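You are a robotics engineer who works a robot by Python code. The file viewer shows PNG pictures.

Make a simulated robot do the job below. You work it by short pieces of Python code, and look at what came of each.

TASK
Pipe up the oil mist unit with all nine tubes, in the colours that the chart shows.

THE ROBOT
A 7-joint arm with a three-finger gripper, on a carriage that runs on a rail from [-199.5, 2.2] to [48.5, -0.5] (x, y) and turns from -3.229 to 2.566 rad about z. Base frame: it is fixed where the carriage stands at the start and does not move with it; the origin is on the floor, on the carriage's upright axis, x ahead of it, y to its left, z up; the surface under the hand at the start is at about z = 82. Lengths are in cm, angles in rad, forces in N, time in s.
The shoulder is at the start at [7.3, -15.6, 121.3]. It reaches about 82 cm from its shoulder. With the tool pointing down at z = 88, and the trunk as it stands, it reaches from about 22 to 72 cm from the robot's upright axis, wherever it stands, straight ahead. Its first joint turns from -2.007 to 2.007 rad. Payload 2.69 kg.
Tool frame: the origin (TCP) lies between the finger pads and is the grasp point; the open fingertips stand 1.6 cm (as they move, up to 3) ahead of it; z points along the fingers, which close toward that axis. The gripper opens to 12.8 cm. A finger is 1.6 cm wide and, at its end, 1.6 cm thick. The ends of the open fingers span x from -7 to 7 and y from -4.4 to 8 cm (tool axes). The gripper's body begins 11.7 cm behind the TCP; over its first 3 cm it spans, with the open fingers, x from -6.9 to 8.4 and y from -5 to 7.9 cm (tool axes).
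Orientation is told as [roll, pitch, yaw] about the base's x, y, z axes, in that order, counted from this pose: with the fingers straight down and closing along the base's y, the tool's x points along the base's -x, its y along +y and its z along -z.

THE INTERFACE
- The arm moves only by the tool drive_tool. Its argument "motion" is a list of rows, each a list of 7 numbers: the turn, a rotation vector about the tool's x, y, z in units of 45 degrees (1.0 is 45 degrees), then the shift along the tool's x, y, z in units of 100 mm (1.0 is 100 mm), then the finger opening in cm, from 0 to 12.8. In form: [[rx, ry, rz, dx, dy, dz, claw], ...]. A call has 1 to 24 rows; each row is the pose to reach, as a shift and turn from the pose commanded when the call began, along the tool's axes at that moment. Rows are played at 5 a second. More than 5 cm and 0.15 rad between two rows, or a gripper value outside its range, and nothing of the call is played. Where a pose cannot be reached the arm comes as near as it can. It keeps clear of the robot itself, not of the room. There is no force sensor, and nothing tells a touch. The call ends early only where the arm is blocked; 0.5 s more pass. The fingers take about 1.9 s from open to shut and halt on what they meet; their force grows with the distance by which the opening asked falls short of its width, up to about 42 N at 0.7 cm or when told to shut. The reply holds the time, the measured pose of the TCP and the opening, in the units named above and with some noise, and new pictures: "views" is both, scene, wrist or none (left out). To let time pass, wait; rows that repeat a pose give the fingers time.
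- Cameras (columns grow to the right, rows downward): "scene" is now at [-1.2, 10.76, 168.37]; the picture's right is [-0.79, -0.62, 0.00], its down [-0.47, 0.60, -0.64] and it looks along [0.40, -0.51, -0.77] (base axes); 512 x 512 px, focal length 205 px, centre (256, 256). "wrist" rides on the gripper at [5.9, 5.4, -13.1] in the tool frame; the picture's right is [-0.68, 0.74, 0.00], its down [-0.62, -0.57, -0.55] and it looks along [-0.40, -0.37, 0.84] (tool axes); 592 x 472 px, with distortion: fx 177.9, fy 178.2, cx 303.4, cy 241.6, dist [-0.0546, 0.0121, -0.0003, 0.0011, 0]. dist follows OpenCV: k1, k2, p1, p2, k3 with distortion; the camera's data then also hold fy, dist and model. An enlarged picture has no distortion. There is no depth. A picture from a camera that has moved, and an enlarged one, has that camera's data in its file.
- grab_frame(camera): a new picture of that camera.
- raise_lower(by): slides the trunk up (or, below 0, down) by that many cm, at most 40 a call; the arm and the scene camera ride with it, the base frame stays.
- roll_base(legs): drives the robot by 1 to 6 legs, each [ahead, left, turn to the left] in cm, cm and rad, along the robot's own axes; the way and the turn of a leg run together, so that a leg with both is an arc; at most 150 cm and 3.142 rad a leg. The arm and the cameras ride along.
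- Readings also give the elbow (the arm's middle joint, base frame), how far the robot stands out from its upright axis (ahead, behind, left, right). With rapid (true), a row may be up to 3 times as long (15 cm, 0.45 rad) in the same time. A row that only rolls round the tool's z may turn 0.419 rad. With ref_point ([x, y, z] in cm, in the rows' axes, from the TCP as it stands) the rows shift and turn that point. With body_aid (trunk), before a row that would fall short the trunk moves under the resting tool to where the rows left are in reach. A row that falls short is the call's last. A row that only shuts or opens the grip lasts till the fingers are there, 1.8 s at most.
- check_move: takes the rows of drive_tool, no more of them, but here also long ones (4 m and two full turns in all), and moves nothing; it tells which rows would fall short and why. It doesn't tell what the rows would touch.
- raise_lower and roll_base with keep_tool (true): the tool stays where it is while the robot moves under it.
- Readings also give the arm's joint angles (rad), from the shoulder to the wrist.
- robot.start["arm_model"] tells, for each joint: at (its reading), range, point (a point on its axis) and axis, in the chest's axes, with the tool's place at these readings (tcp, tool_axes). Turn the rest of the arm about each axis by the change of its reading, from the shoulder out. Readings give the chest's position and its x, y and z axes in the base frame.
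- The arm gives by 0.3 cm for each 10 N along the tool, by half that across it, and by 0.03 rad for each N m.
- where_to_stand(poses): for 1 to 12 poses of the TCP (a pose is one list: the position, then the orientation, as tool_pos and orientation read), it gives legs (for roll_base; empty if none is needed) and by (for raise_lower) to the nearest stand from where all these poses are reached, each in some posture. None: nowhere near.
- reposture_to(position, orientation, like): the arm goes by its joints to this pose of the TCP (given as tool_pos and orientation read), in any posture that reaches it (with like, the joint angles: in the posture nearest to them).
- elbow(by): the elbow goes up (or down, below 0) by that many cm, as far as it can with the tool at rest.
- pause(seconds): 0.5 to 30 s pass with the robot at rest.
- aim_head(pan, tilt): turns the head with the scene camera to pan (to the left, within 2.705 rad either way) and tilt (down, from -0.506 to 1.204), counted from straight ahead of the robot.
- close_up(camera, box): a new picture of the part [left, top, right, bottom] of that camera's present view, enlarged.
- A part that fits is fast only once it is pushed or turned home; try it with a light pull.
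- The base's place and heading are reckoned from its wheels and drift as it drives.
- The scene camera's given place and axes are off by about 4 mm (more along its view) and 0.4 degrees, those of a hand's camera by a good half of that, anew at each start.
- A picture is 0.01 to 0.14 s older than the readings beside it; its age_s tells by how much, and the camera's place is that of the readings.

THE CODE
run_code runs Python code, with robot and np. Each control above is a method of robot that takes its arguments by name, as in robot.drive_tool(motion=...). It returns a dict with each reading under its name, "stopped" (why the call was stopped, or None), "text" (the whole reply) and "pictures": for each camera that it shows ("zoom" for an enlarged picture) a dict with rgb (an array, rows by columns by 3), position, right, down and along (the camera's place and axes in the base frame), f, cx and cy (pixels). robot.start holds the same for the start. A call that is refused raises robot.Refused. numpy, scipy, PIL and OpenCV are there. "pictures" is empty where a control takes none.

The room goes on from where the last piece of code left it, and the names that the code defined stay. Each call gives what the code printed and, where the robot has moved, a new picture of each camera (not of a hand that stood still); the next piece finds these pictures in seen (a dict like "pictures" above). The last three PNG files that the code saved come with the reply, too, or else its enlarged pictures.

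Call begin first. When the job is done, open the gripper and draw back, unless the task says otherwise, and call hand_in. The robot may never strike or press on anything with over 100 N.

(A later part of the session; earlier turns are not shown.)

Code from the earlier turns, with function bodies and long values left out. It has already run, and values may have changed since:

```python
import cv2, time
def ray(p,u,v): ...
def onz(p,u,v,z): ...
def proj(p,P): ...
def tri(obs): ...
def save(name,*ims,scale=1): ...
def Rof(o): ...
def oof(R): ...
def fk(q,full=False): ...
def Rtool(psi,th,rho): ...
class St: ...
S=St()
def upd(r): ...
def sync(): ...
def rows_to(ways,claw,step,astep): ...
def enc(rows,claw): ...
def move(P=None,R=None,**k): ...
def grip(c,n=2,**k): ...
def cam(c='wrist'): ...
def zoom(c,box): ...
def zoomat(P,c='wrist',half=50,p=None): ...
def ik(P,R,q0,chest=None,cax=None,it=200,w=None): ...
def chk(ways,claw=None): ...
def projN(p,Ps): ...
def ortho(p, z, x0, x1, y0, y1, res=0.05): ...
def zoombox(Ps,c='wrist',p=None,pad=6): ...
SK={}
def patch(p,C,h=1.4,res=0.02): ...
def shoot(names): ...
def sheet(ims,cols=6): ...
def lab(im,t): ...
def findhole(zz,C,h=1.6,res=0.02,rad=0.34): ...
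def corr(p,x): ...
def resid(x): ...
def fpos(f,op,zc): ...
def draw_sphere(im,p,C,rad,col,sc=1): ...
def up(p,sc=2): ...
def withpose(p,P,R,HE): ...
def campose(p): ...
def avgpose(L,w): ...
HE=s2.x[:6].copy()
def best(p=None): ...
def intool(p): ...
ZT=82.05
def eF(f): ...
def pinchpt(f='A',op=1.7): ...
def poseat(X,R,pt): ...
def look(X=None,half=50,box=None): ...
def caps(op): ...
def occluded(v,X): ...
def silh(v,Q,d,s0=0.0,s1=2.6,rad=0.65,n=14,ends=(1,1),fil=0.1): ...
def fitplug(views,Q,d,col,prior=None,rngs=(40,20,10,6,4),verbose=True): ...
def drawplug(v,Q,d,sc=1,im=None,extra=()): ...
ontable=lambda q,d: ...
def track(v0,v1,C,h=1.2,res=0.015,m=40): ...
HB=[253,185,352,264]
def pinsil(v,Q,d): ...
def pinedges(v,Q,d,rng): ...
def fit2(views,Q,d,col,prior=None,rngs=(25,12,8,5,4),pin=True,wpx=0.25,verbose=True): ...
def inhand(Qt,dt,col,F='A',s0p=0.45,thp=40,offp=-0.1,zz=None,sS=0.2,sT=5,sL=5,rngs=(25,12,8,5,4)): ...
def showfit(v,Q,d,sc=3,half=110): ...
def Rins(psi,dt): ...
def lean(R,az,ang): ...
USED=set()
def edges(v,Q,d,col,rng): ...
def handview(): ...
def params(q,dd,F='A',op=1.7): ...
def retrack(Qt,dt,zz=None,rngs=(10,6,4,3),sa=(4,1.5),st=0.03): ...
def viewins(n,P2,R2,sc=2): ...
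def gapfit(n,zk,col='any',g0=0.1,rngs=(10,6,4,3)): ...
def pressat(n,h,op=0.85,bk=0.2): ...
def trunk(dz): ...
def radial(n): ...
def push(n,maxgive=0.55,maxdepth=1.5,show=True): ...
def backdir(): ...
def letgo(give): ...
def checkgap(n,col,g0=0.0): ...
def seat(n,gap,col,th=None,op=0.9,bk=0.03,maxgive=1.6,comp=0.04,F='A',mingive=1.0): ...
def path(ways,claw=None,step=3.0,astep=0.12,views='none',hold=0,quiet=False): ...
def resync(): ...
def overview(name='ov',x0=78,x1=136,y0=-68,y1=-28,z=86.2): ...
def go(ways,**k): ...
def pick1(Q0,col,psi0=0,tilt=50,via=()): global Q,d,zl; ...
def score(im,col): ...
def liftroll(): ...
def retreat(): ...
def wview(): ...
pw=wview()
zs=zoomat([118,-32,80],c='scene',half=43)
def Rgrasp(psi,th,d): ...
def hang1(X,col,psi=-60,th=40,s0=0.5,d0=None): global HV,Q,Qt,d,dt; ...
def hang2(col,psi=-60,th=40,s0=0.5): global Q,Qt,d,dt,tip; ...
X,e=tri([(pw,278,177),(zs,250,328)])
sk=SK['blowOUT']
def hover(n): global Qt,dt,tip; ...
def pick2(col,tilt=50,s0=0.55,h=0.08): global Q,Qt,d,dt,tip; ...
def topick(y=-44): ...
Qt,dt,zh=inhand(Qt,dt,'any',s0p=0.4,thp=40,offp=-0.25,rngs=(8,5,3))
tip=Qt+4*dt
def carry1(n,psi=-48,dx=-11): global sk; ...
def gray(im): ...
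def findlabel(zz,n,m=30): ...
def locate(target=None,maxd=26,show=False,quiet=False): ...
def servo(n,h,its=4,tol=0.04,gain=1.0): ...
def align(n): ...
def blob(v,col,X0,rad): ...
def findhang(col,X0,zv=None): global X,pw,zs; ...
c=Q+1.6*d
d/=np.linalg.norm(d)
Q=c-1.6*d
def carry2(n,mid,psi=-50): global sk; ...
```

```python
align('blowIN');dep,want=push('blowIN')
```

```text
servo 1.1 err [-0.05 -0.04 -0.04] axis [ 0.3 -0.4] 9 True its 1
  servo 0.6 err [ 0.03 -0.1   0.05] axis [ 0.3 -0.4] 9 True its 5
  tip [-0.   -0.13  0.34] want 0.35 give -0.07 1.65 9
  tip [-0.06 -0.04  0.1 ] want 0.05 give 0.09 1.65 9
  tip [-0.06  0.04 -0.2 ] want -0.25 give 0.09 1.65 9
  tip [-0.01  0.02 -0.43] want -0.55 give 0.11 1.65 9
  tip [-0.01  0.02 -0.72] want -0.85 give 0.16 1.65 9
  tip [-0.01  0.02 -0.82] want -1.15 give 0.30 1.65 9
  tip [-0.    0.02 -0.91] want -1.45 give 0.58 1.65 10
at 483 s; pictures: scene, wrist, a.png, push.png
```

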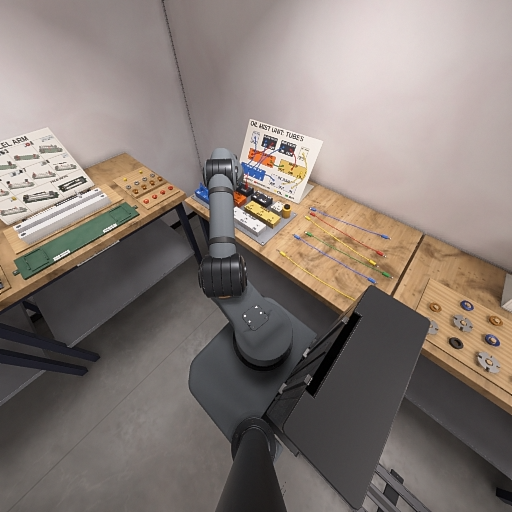

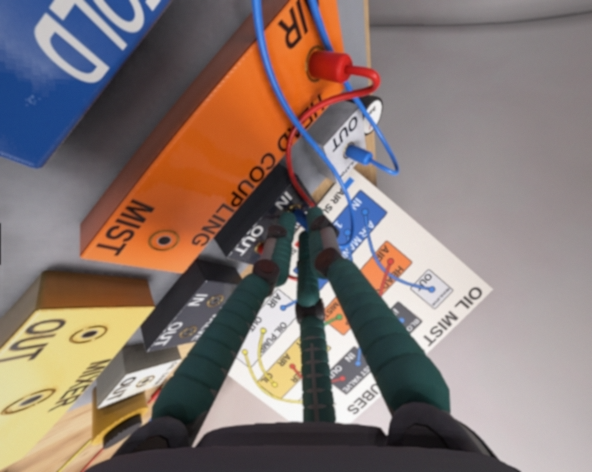

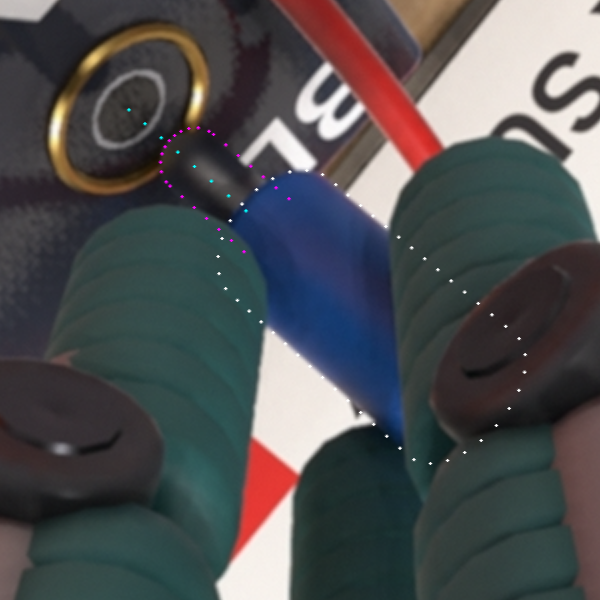

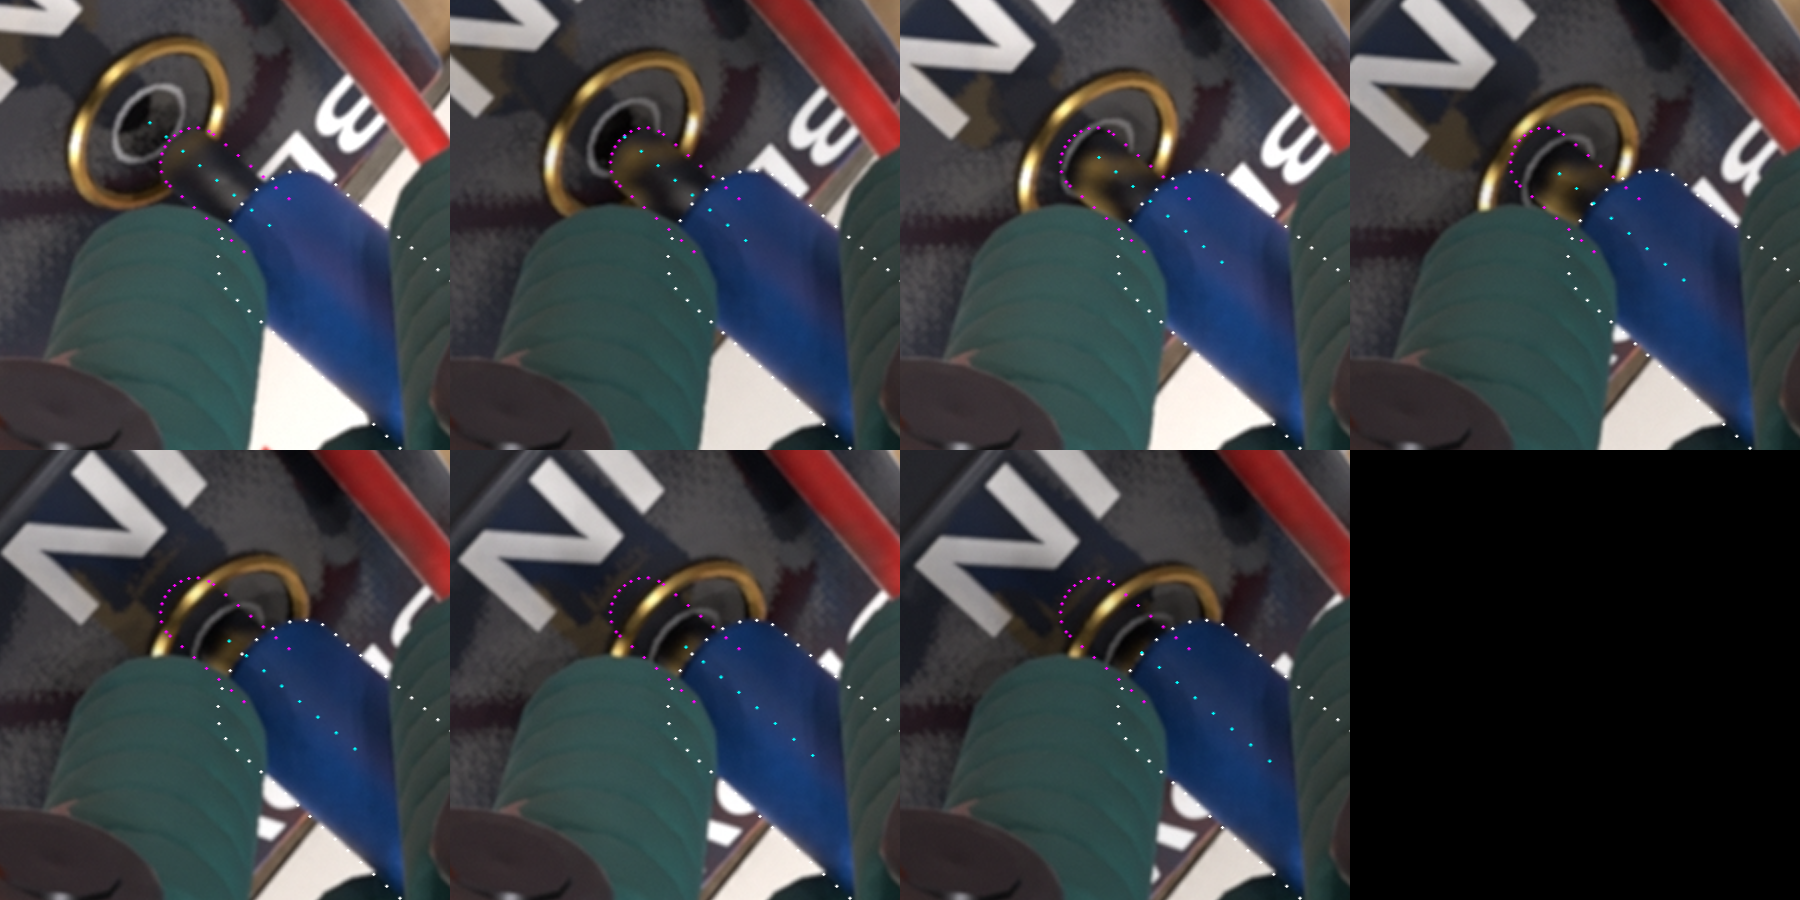

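```python
letgo(0.55);seat('blowIN',0.5,'blue');
```

```text
press start err [-0.05 -0.04 -0.05] 9
  pinch bk 0.03 side 0.07 h 3.90 give 0.08 0.83 9
  pinch bk -0.02 side 0.06 h 3.76 give 0.26 0.83 9
  pinch bk -0.05 side 0.04 h 3.63 give 0.35 0.88 10
  pinch bk -0.02 side 0.04 h 3.59 give 0.55 0.88 10
  pinch bk -0.03 side 0.02 h 3.56 give 0.70 0.88 10
  pinch bk 0.03 side -0.02 h 3.45 give 0.90 0.88 10
  pinch bk 0.08 side 0.04 h 3.10 give 0.80 0.88 10
  pinch bk 0.11 side 0.03 h 3.01 give 0.95 0.88 10
  pinch bk 0.10 side 0.03 h 3.01 give 1.18 0.88 10
blowIN gap -0.07 tilt [-0.4 -0.3]
at 499 s; pictures: scene, wrist, seat.png, gap.png
```

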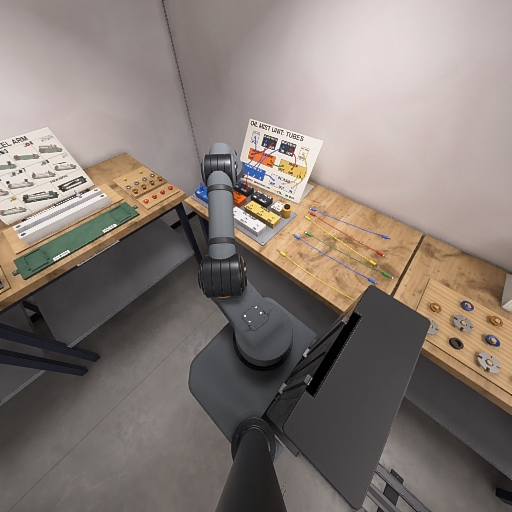

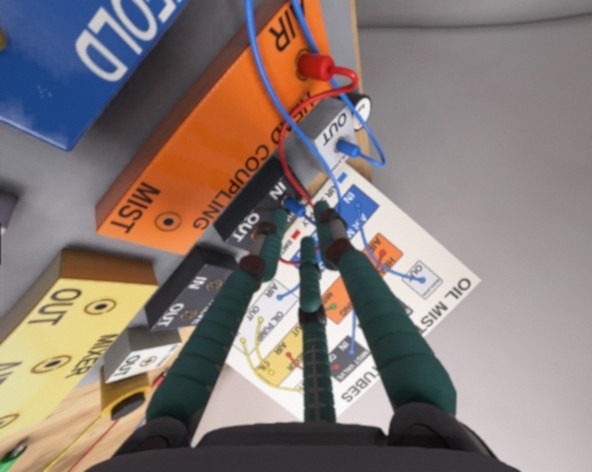

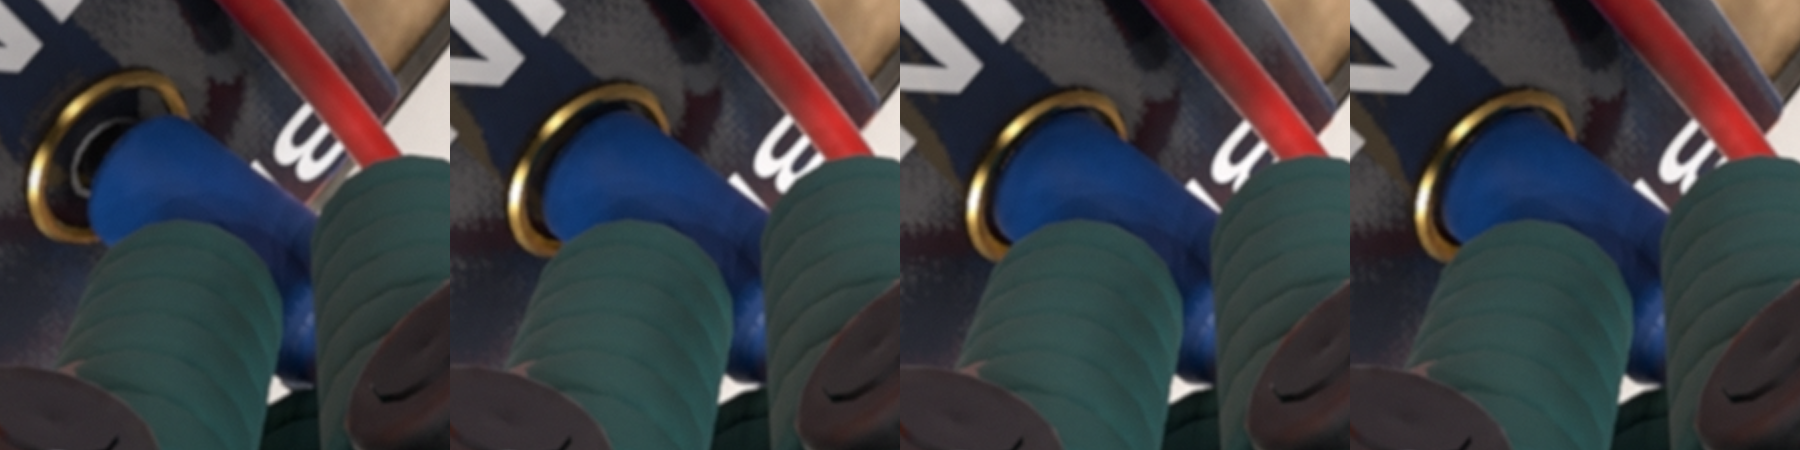

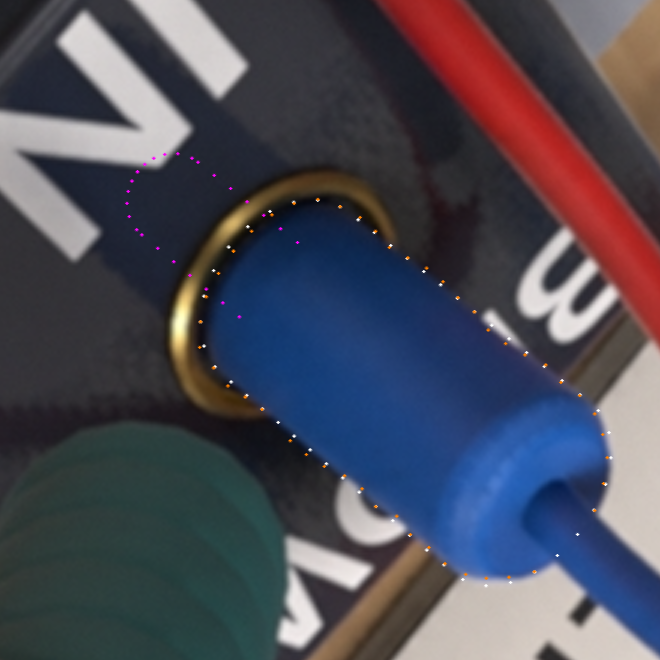

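```python
def pick2(col,tilt=50,s0=0.62,h=-0.08):
    global Q,d,Qt,dt,tip
    Rp=Rtool(np.degrees(np.arctan2(d[1],d[0])),tilt,-30);X=Q+s0*d;X[2]=ZT+0.8
    go([poseat(X+[0,0,6],Rp,pinchpt())],step=1.5,hold=2,quiet=True);o1=0.5*(S.P+campose(cam())[0])-S.cP
    go([poseat(X+[0,0,1.5],Rp,pinchpt())],step=1.5,hold=3,quiet=True);o2=0.5*(S.P+campose(cam())[0])-S.cP
    oz=np.clip((o1[2]+o2[2])/2,-0.2,0.25)
    z2=look(box=HB);z2=dict(withpose(z2,S.cP+[0,0,oz],S.cR,HE),P=S.cP+[0,0,oz],R=S.cR.copy())
    Q2,d2=fit2([z2],Q,d,col,lambda q,dd:np.r_[(q[2]-Q[2])/0.03,(q-Q)[:2]/0.3,(dd-d)/0.01],rngs=(25,12,8,5,4))
    sh=(Q2+2.6*d2-Q-2.6*d)[:2];print('shift',sh.round(2),'oz %.2f'%oz);im0=showfit(z2,Q2,d2)
    if np.linalg.norm(sh)>0.6: save('a',im0);raise RuntimeError('shift')
    X[:2]+=sh
    move(*poseat(X+[0,0,1.3],Rp,pinchpt()),step=0.5,quiet=True)
    move(*poseat(X+[0,0,h-oz+0.12],Rp,pinchpt()),step=0.4,hold=2,quiet=True)
    grip(2.0,2,quiet=True);move(*poseat(X+[0,0,h-oz],Rp,pinchpt()),hold=1);grip(0.9,4)
    Qt=Rp.T@(X-(s0-0.25)*d+[0,0,-0.28]-poseat(X,Rp,pinchpt())[0]);dt=Rp.T@d
    move(S.cP+[0,0,3],step=1,hold=2,quiet=True)
    Qt,dt,zh=inhand(Qt,dt,col,s0p=s0-0.25,thp=90-tilt,offp=-0.25)
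    Qt,dt,zh=inhand(Qt,dt,'any',s0p=s0-0.25,thp=90-tilt,offp=-0.25,rngs=(8,5,3));tip=Qt+4*dt
    save('b',im0,showfit(zh,Qt,dt))
def leave():
    retreat();go([(S.cP+[-3,2,4],Rtool(-40,40,120)),([min(S.cP[0]-6,104),-42,107],Rtool(-30,35,50))],step=2.5,quiet=True)
leave();topick(-46);pick1([71.15,-48.5],'blue')
```

```text
at [ 68.83 -48.36  94.82] err [-0.27  0.14  0.06] aerr 0.007 op 2.58 q [0.92 1.06 0.7  1.77 0.38 1.5  0.72] t 508.5
fit rear [ 71.19 -48.41  82.7 ] dir [ 1.     0.007 -0.002] n 69 med px 0.31 bias [-0.8 -0.4]
at 509 s; pictures: scene, wrist, a.png
```

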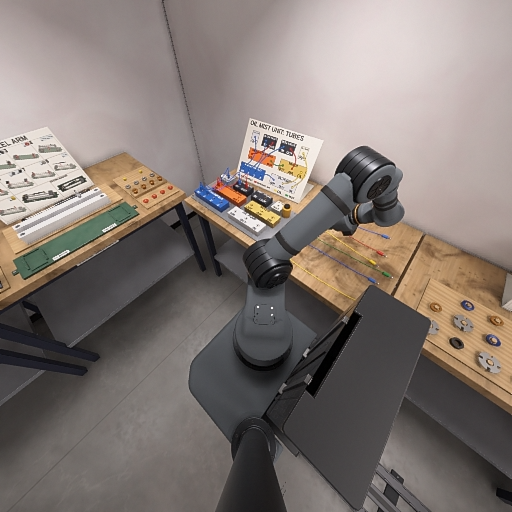

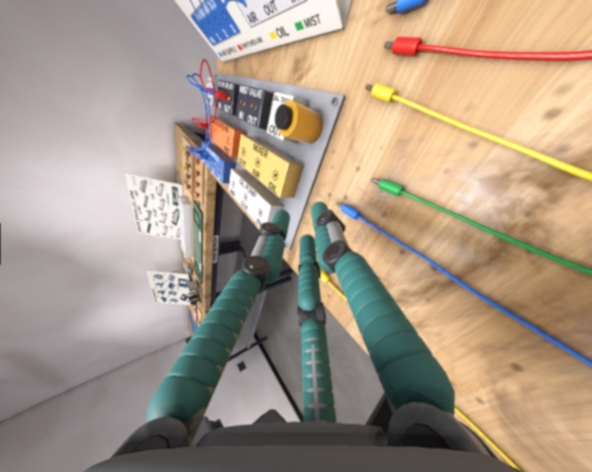

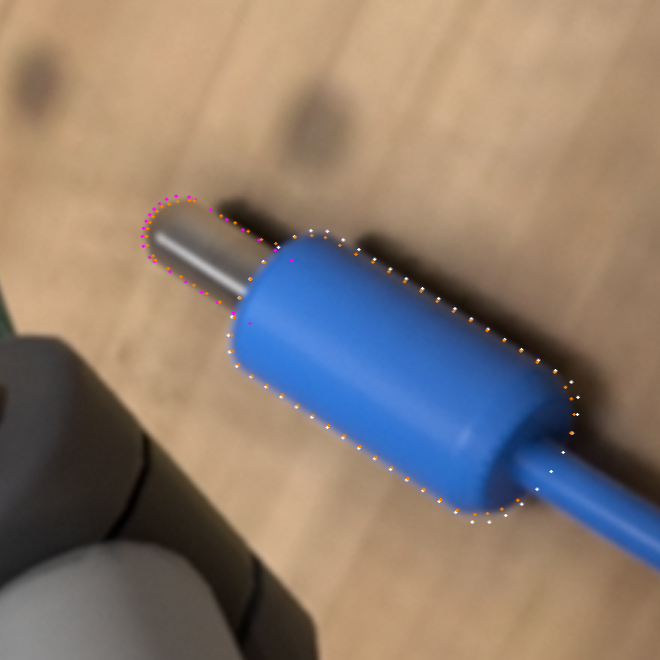

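```python
pick2('blue')
```

```text
fit rear [ 71.13 -48.5   82.7 ] dir [ 1.     0.008 -0.002] n 31 med px 0.32 bias [-0.3 -0.2]
shift [-0.06 -0.09] oz -0.02
at [ 70.32 -48.33  85.09] err [-0.08  0.17  0.09] aerr 0.008 op 2.03 q [0.88 1.09 0.96 1.74 0.54 1.3  0.61] t 514.1
at [ 70.23 -48.26  85.02] err [-0.17  0.24  0.02] aerr 0.006 op 1.72 q [0.87 1.09 0.96 1.74 0.55 1.3  0.61] t 515.7
fit rear [-1.11  0.66  2.43] dir [ 0.544 -0.339  0.768] n 40 med px 0.37 bias [-1.1  0. ]
theta 39.9 lat -1.2 s0 0.31 off -0.35 side 0.01 tip [ 1.06 -0.69  5.5 ]
fit rear [-1.12  0.66  2.41] dir [ 0.549 -0.335  0.766] n 39 med px 0.26 bias [-0.7 -0. ]
theta 40.0 lat -0.9 s0 0.34 off -0.34 side 0.01 tip [ 1.07 -0.68  5.47]
at 517 s; pictures: scene, wrist, b.png
```

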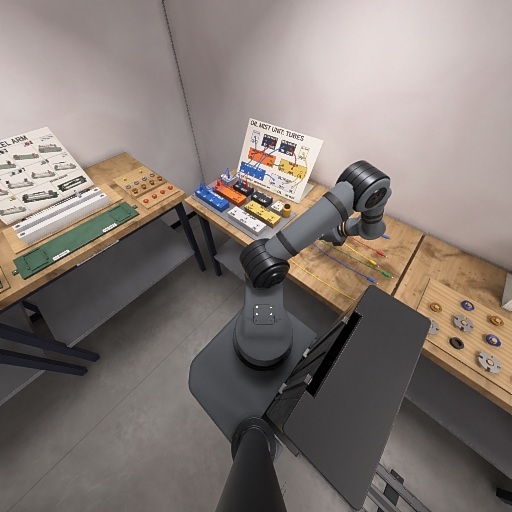

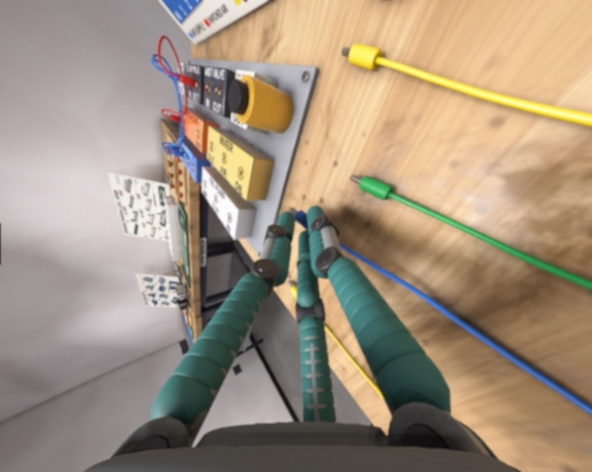

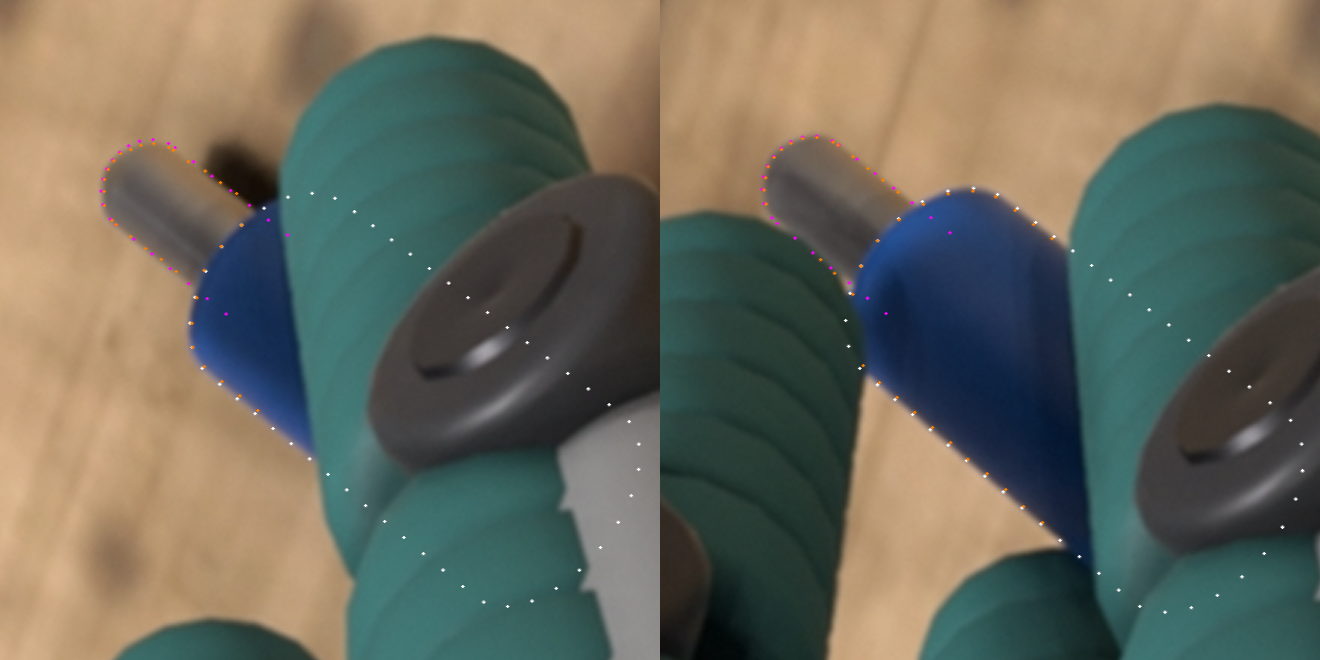

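```python
liftroll();carry1('man2')
```

```text
at [ 83.98 -37.88 122.27] err [-0.02  0.12  0.27] aerr 0.003 op 1.72 q [ 0.44  1.11 -0.18  1.66  0.15  1.56  2.11] t 523.0
at [100.1  -24.65 118.85] err [ 0.1   0.35 -0.15] aerr 0.004 op 1.72 q [ 0.02  0.67 -0.23  1.84 -0.18  0.98  0.14] t 529.7
at [115.88 -37.48  93.33] err [ 0.01  0.15 -0.23] aerr 0.006 op 1.72 q [-0.12  0.74  0.76  1.52 -0.74  0.25  1.3 ] t 538.0
theta 40.1 lat -0.7 s0 0.34 off -0.34 side 0.02 tip [ 1.08 -0.66  5.47]
locate ['man2', 'Lman2', 'man3', 'Lman3', 'Lman1', 'LmanIN', 'pumpAIR', 'LpumpAIR'] dP vs cmd [-0.04 -0.04 -0.29] rot [-0.0017 -0.008  -0.0056] res [0.4 0.7 1.2 0.8 0.7 0.5 0.8 0.4]
[ 0.01 -0.04  2.03]
at 538 s; pictures: scene, wrist, loc.png, a.png
```

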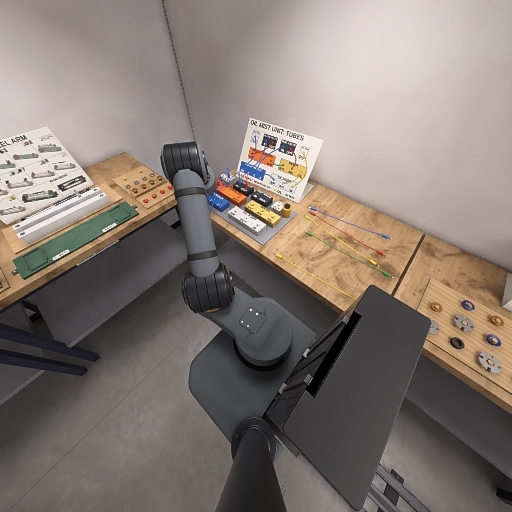

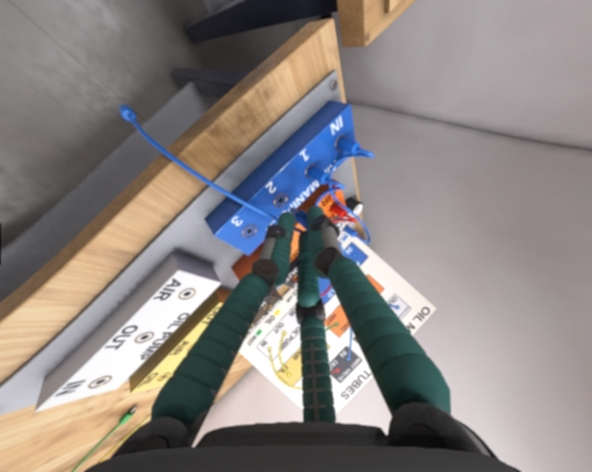

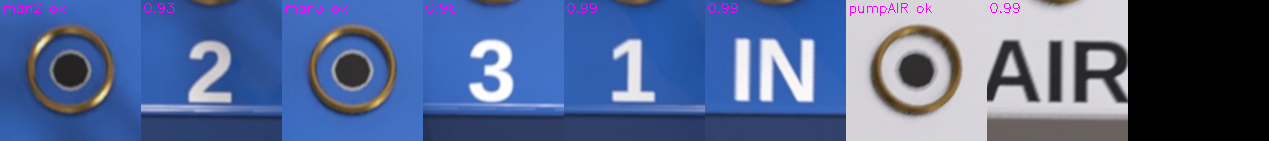

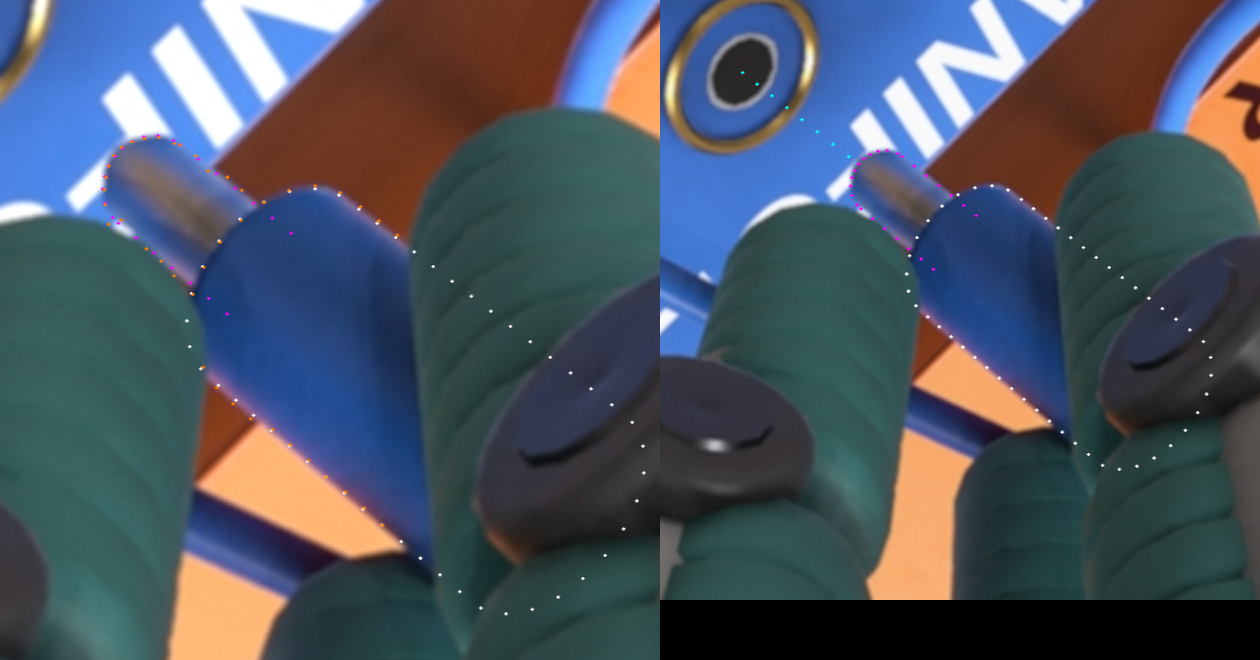

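```python
def plugin(n,col):
    align(n);dep,want=push(n)
    if dep>-0.72: print('not deep enough');return False
    letgo(min(max(dep-want,0.2),0.75));seat(n,1.47+dep,col);return True
plugin('man2','any')
```

```text
servo 1.1 err [-0.01 -0.02  0.12] axis [0.6 0.1] 8 True its 1
  servo 0.6 err [-0.01  0.03  0.02] axis [0.6 0.1] 8 True its 1
  tip [ 0.05 -0.06  0.36] want 0.31 give -0.05 1.72 7
  tip [0.09 0.1  0.03] want 0.01 give -0.06 1.72 6
  tip [ 0.09  0.05 -0.2 ] want -0.29 give -0.07 1.72 6
  tip [ 0.09  0.05 -0.21] want -0.59 give 0.21 1.72 6
  tip [ 0.11  0.02 -0.23] want -0.89 give 0.49 1.72 6
not deep enough
at 544 s; pictures: scene, wrist, a.png, push.png
```

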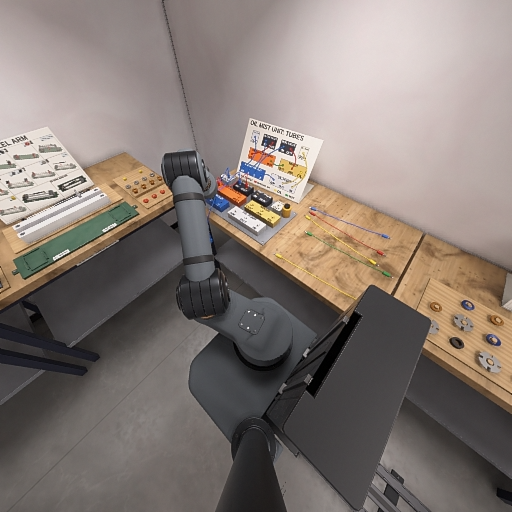

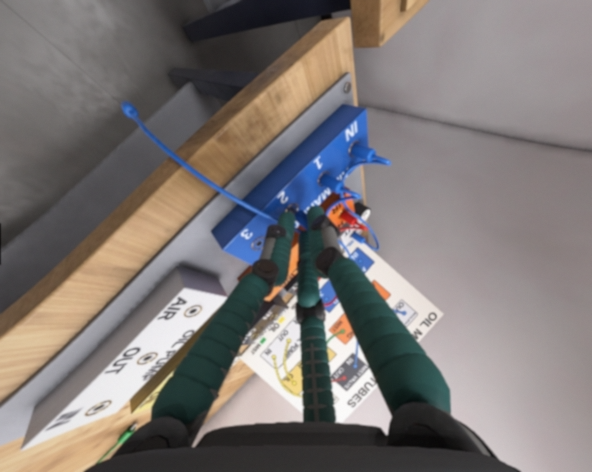

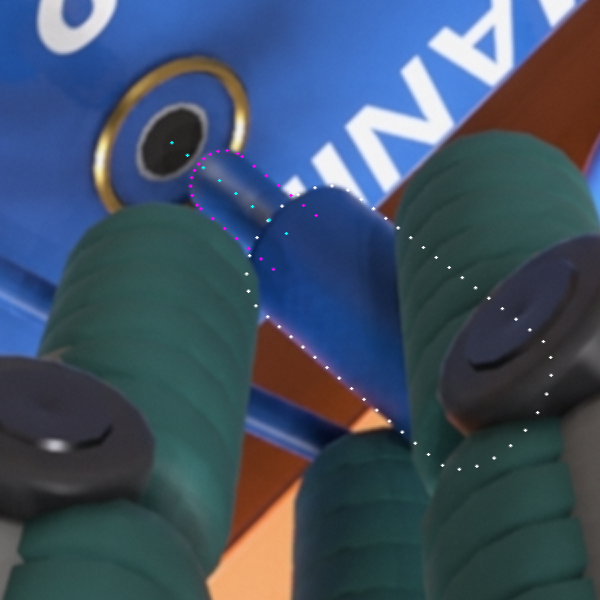

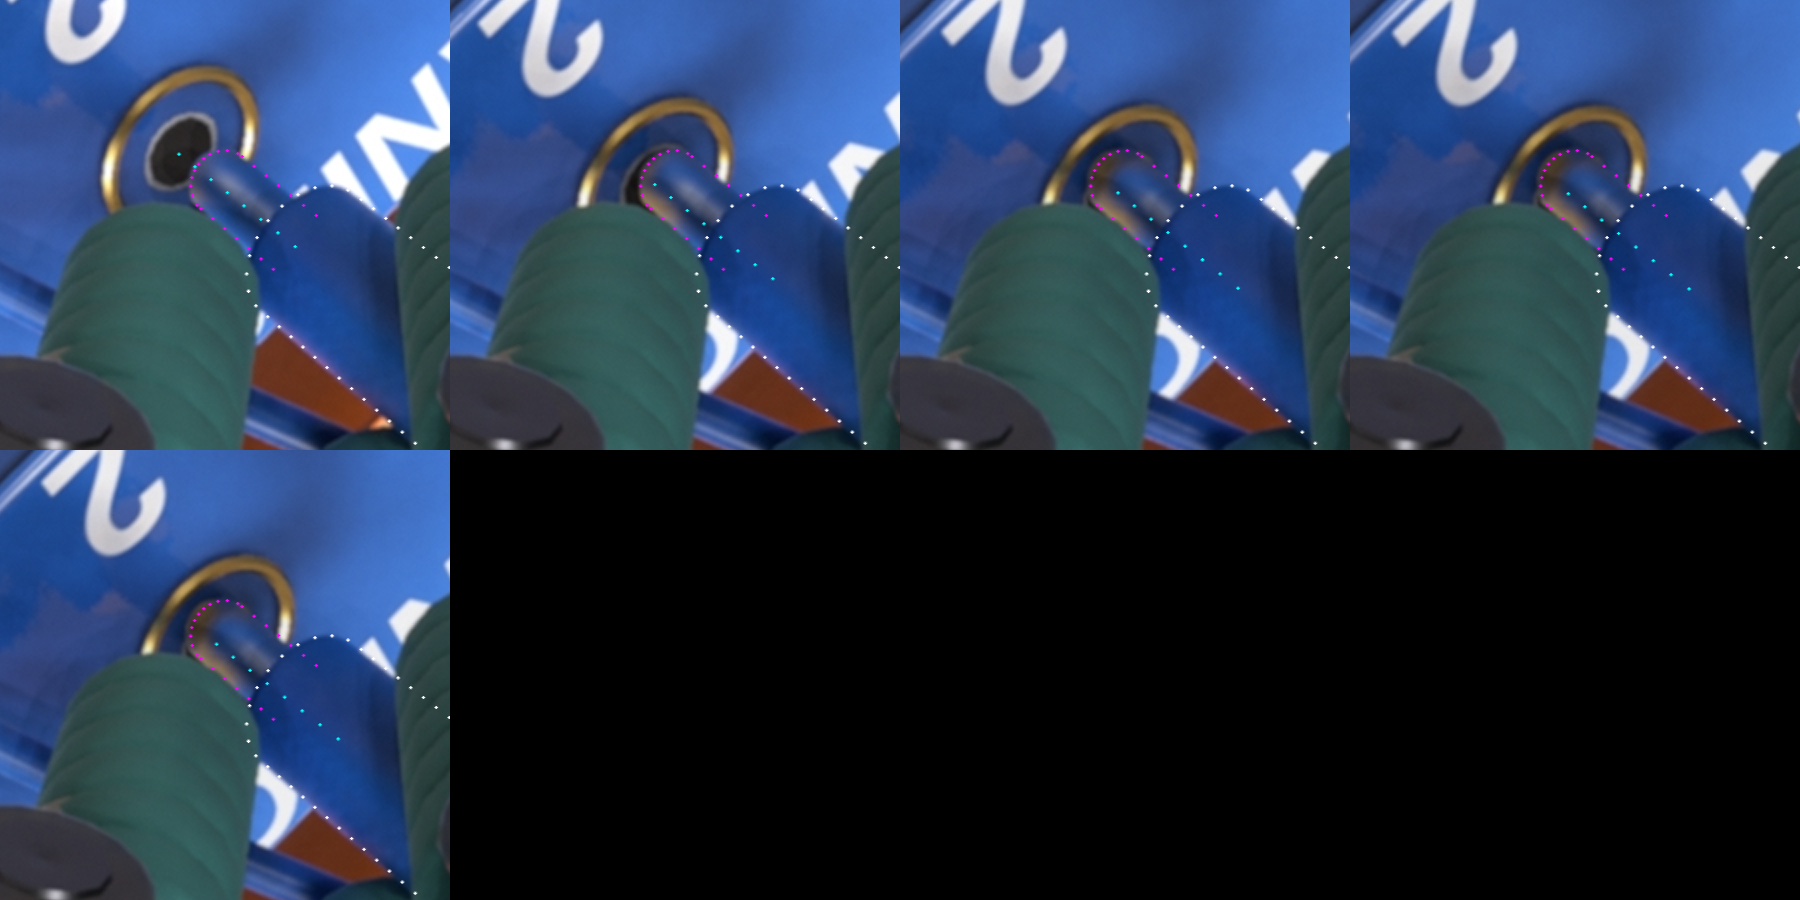

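```python
def nearer(x):
    global Qt,tip
    u=HE[:3]-tip;u/=np.linalg.norm(u);Qt=Qt+x*u;tip=Qt+4*dt
def push(n,maxgive=0.55,maxdepth=1.5):
    sk=SK[n];P2,R2,ob=locate(n,quiet=True);t=t0=P2+R2@tip-sk;c0=S.cP.copy();USED.add(n);e0=S.P-S.cP;ims=[];gv=0;tries=0
    for i in range(18):
        want=t0[2]+S.cP[2]-c0[2];lat=np.r_[t[:2],0];el=np.linalg.norm(lat)
        if t[2]>-0.4 and t[2]-want>0.33 and tries<4:      # stuck on the rim: unload and re-aim
            tries+=1;dv=np.array([0,0,t[2]-want+0.05])-lat*0.9
        elif -0.35<t[2]<0.3 and el>0.085 and tries<4: tries+=1;dv=-lat*0.8
        elif t[2]>-0.35: dv=np.array([0,0,-0.25])-0.5*lat
        else: dv=np.array([0,0,-0.3])
        move(S.cP+dv,step=0.3,hold=2,quiet=True)
        P2,R2,ob=locate(None,quiet=True);t=P2+R2@tip-sk;want=t0[2]+S.cP[2]-c0[2];gv=(S.P-S.cP-e0)[2]
        print('  tip',t.round(2),'want %.2f give %.2f'%(want,gv),S.op,len(ob));ims.append(viewins(n,P2,R2)[:450,:450])
        if max(gv,t[2]-want)>(maxgive if t[2]<-0.4 or tries>=4 else 0.75) or t[2]<-maxdepth: break
    save('push',sheet(ims[-8:],4))
    return t[2],want
move(S.cP+[0,0,1.2],step=0.4,hold=2,quiet=True);USED.discard('man2')
Qt,dt,zh=retrack(Qt,dt,rngs=(4,3));tip=Qt+4*dt;nearer(0.12)
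P2,R2=servo('man2',0.6,its=5,tol=0.05,gain=0.8);save('a',showfit(zh,Qt,dt),viewins('man2',P2,R2))
dep,want=push('man2')
```

```text
theta 41.2 lat -0.2 s0 0.35 off -0.34 side 0.01 tip [ 1.15 -0.66  5.43]
  servo 0.6 err [0.01 0.05 0.05] axis [0.2 0.2] 8 True its 2
  tip [ 0.13 -0.04  0.42] want 0.40 give -0.03 1.72 7
  tip [-0.01 -0.03  0.12] want 0.15 give 0.09 1.72 6
  tip [-0.01 -0.02 -0.16] want -0.10 give 0.02 1.72 6
  tip [ 0.04 -0.03 -0.31] want -0.35 give 0.04 1.72 6
  tip [ 0.04 -0.03 -0.51] want -0.60 give 0.07 1.72 6
  tip [ 0.04 -0.03 -0.82] want -0.90 give 0.06 1.72 7
  tip [ 0.04 -0.03 -0.88] want -1.20 give 0.21 1.72 7
  tip [ 0.04 -0.03 -0.99] want -1.50 give 0.54 1.72 7
  tip [ 0.04 -0.03 -1.03] want -1.80 give 0.80 1.72 7
at 557 s; pictures: scene, wrist, a.png, push.png
```

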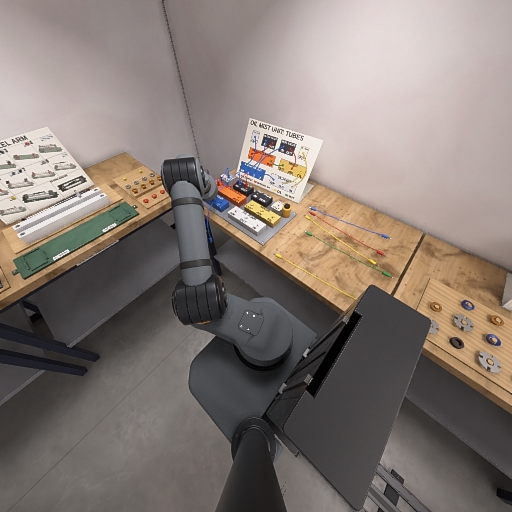

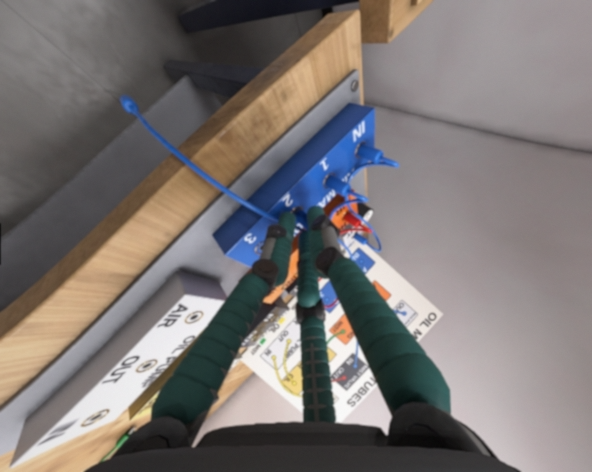

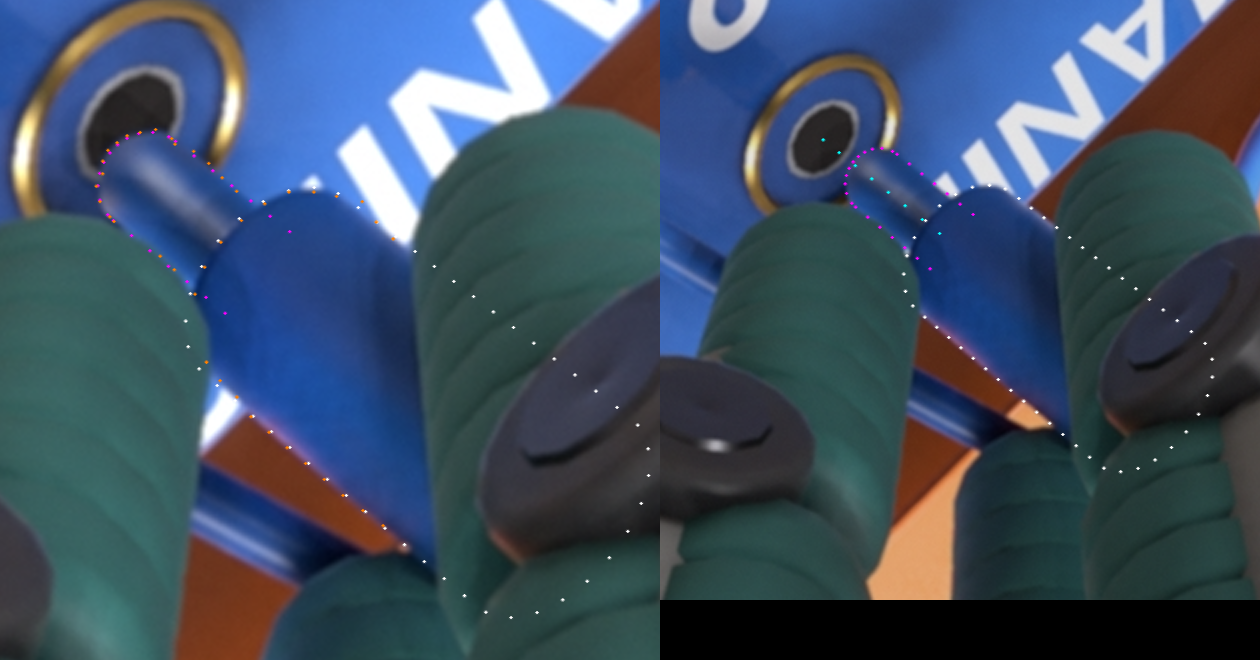

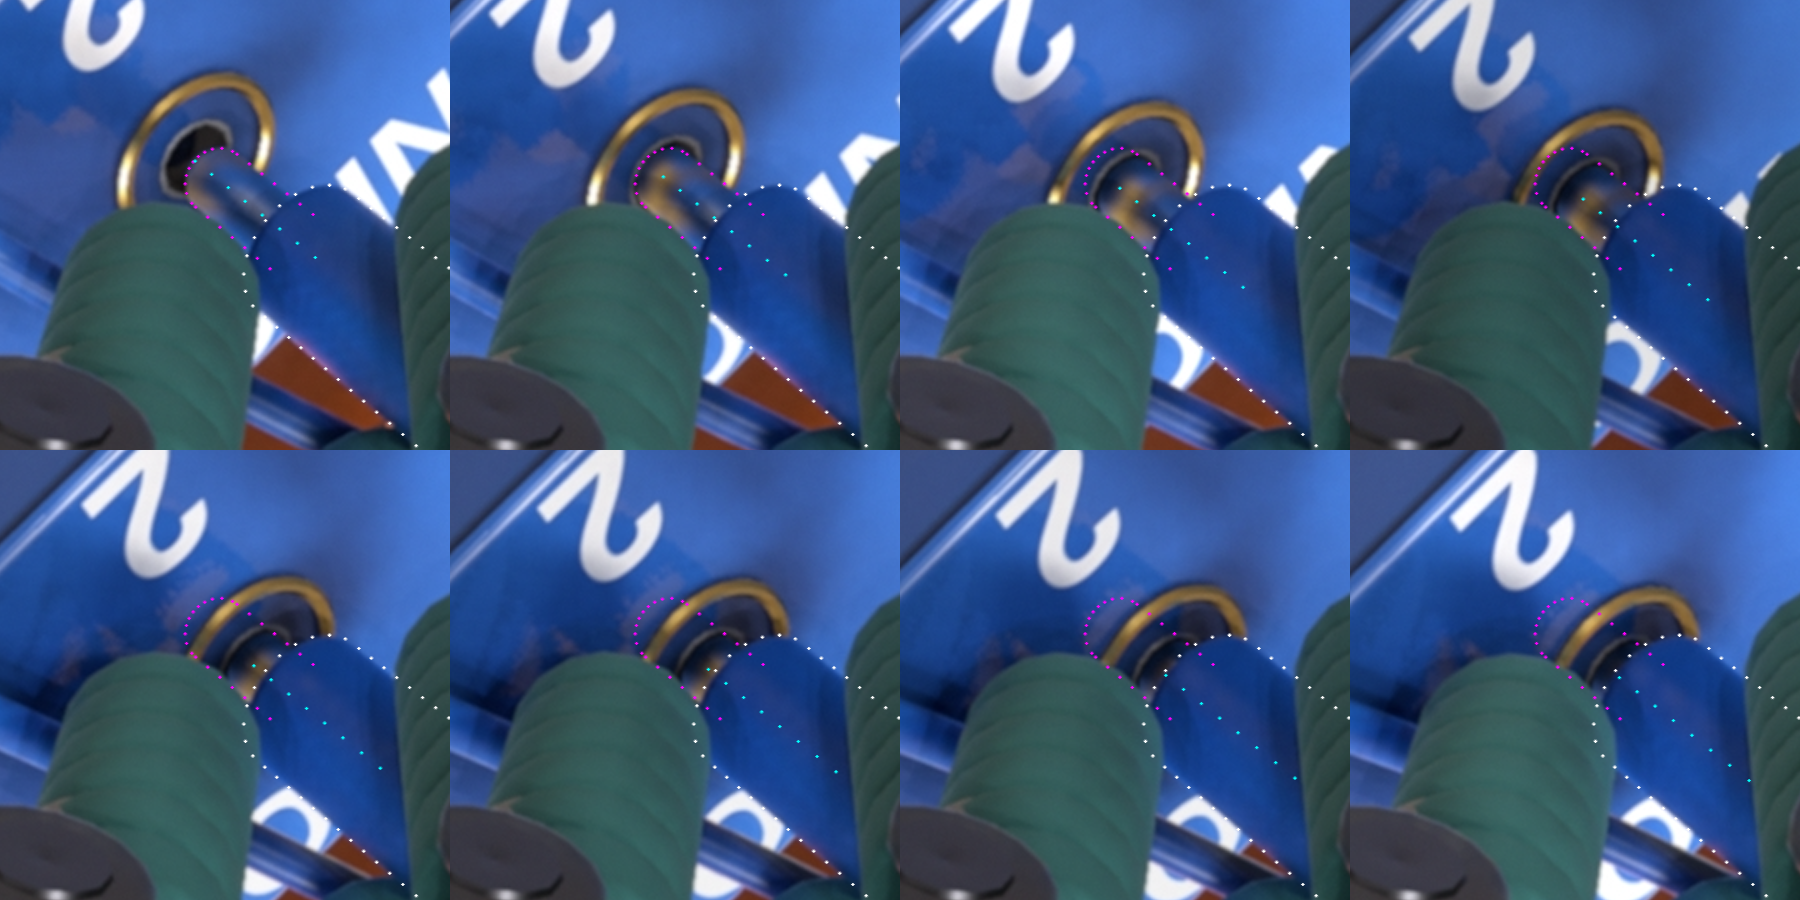

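```python
letgo(0.78);seat('man2',0.42,'any');
```

```text
press start err [0.05 0.01 0.  ] 6
  pinch bk -0.03 side -0.12 h 3.85 give 0.10 0.89 7
  pinch bk -0.02 side -0.11 h 3.59 give 0.04 0.89 7
  pinch bk -0.03 side -0.08 h 3.55 give 0.24 0.89 7
  pinch bk -0.08 side -0.04 h 3.52 give 0.47 0.94 7
  pinch bk -0.06 side -0.09 h 3.49 give 0.68 0.94 7
  pinch bk -0.03 side -0.05 h 3.11 give 0.58 0.94 6
  pinch bk 0.02 side -0.03 h 3.02 give 0.77 0.94 6
  pinch bk 0.02 side -0.03 h 3.01 give 1.01 0.94 6
man2 gap -0.11 tilt [0.1 0.6]
at 572 s; pictures: scene, wrist, seat.png, gap.png
```

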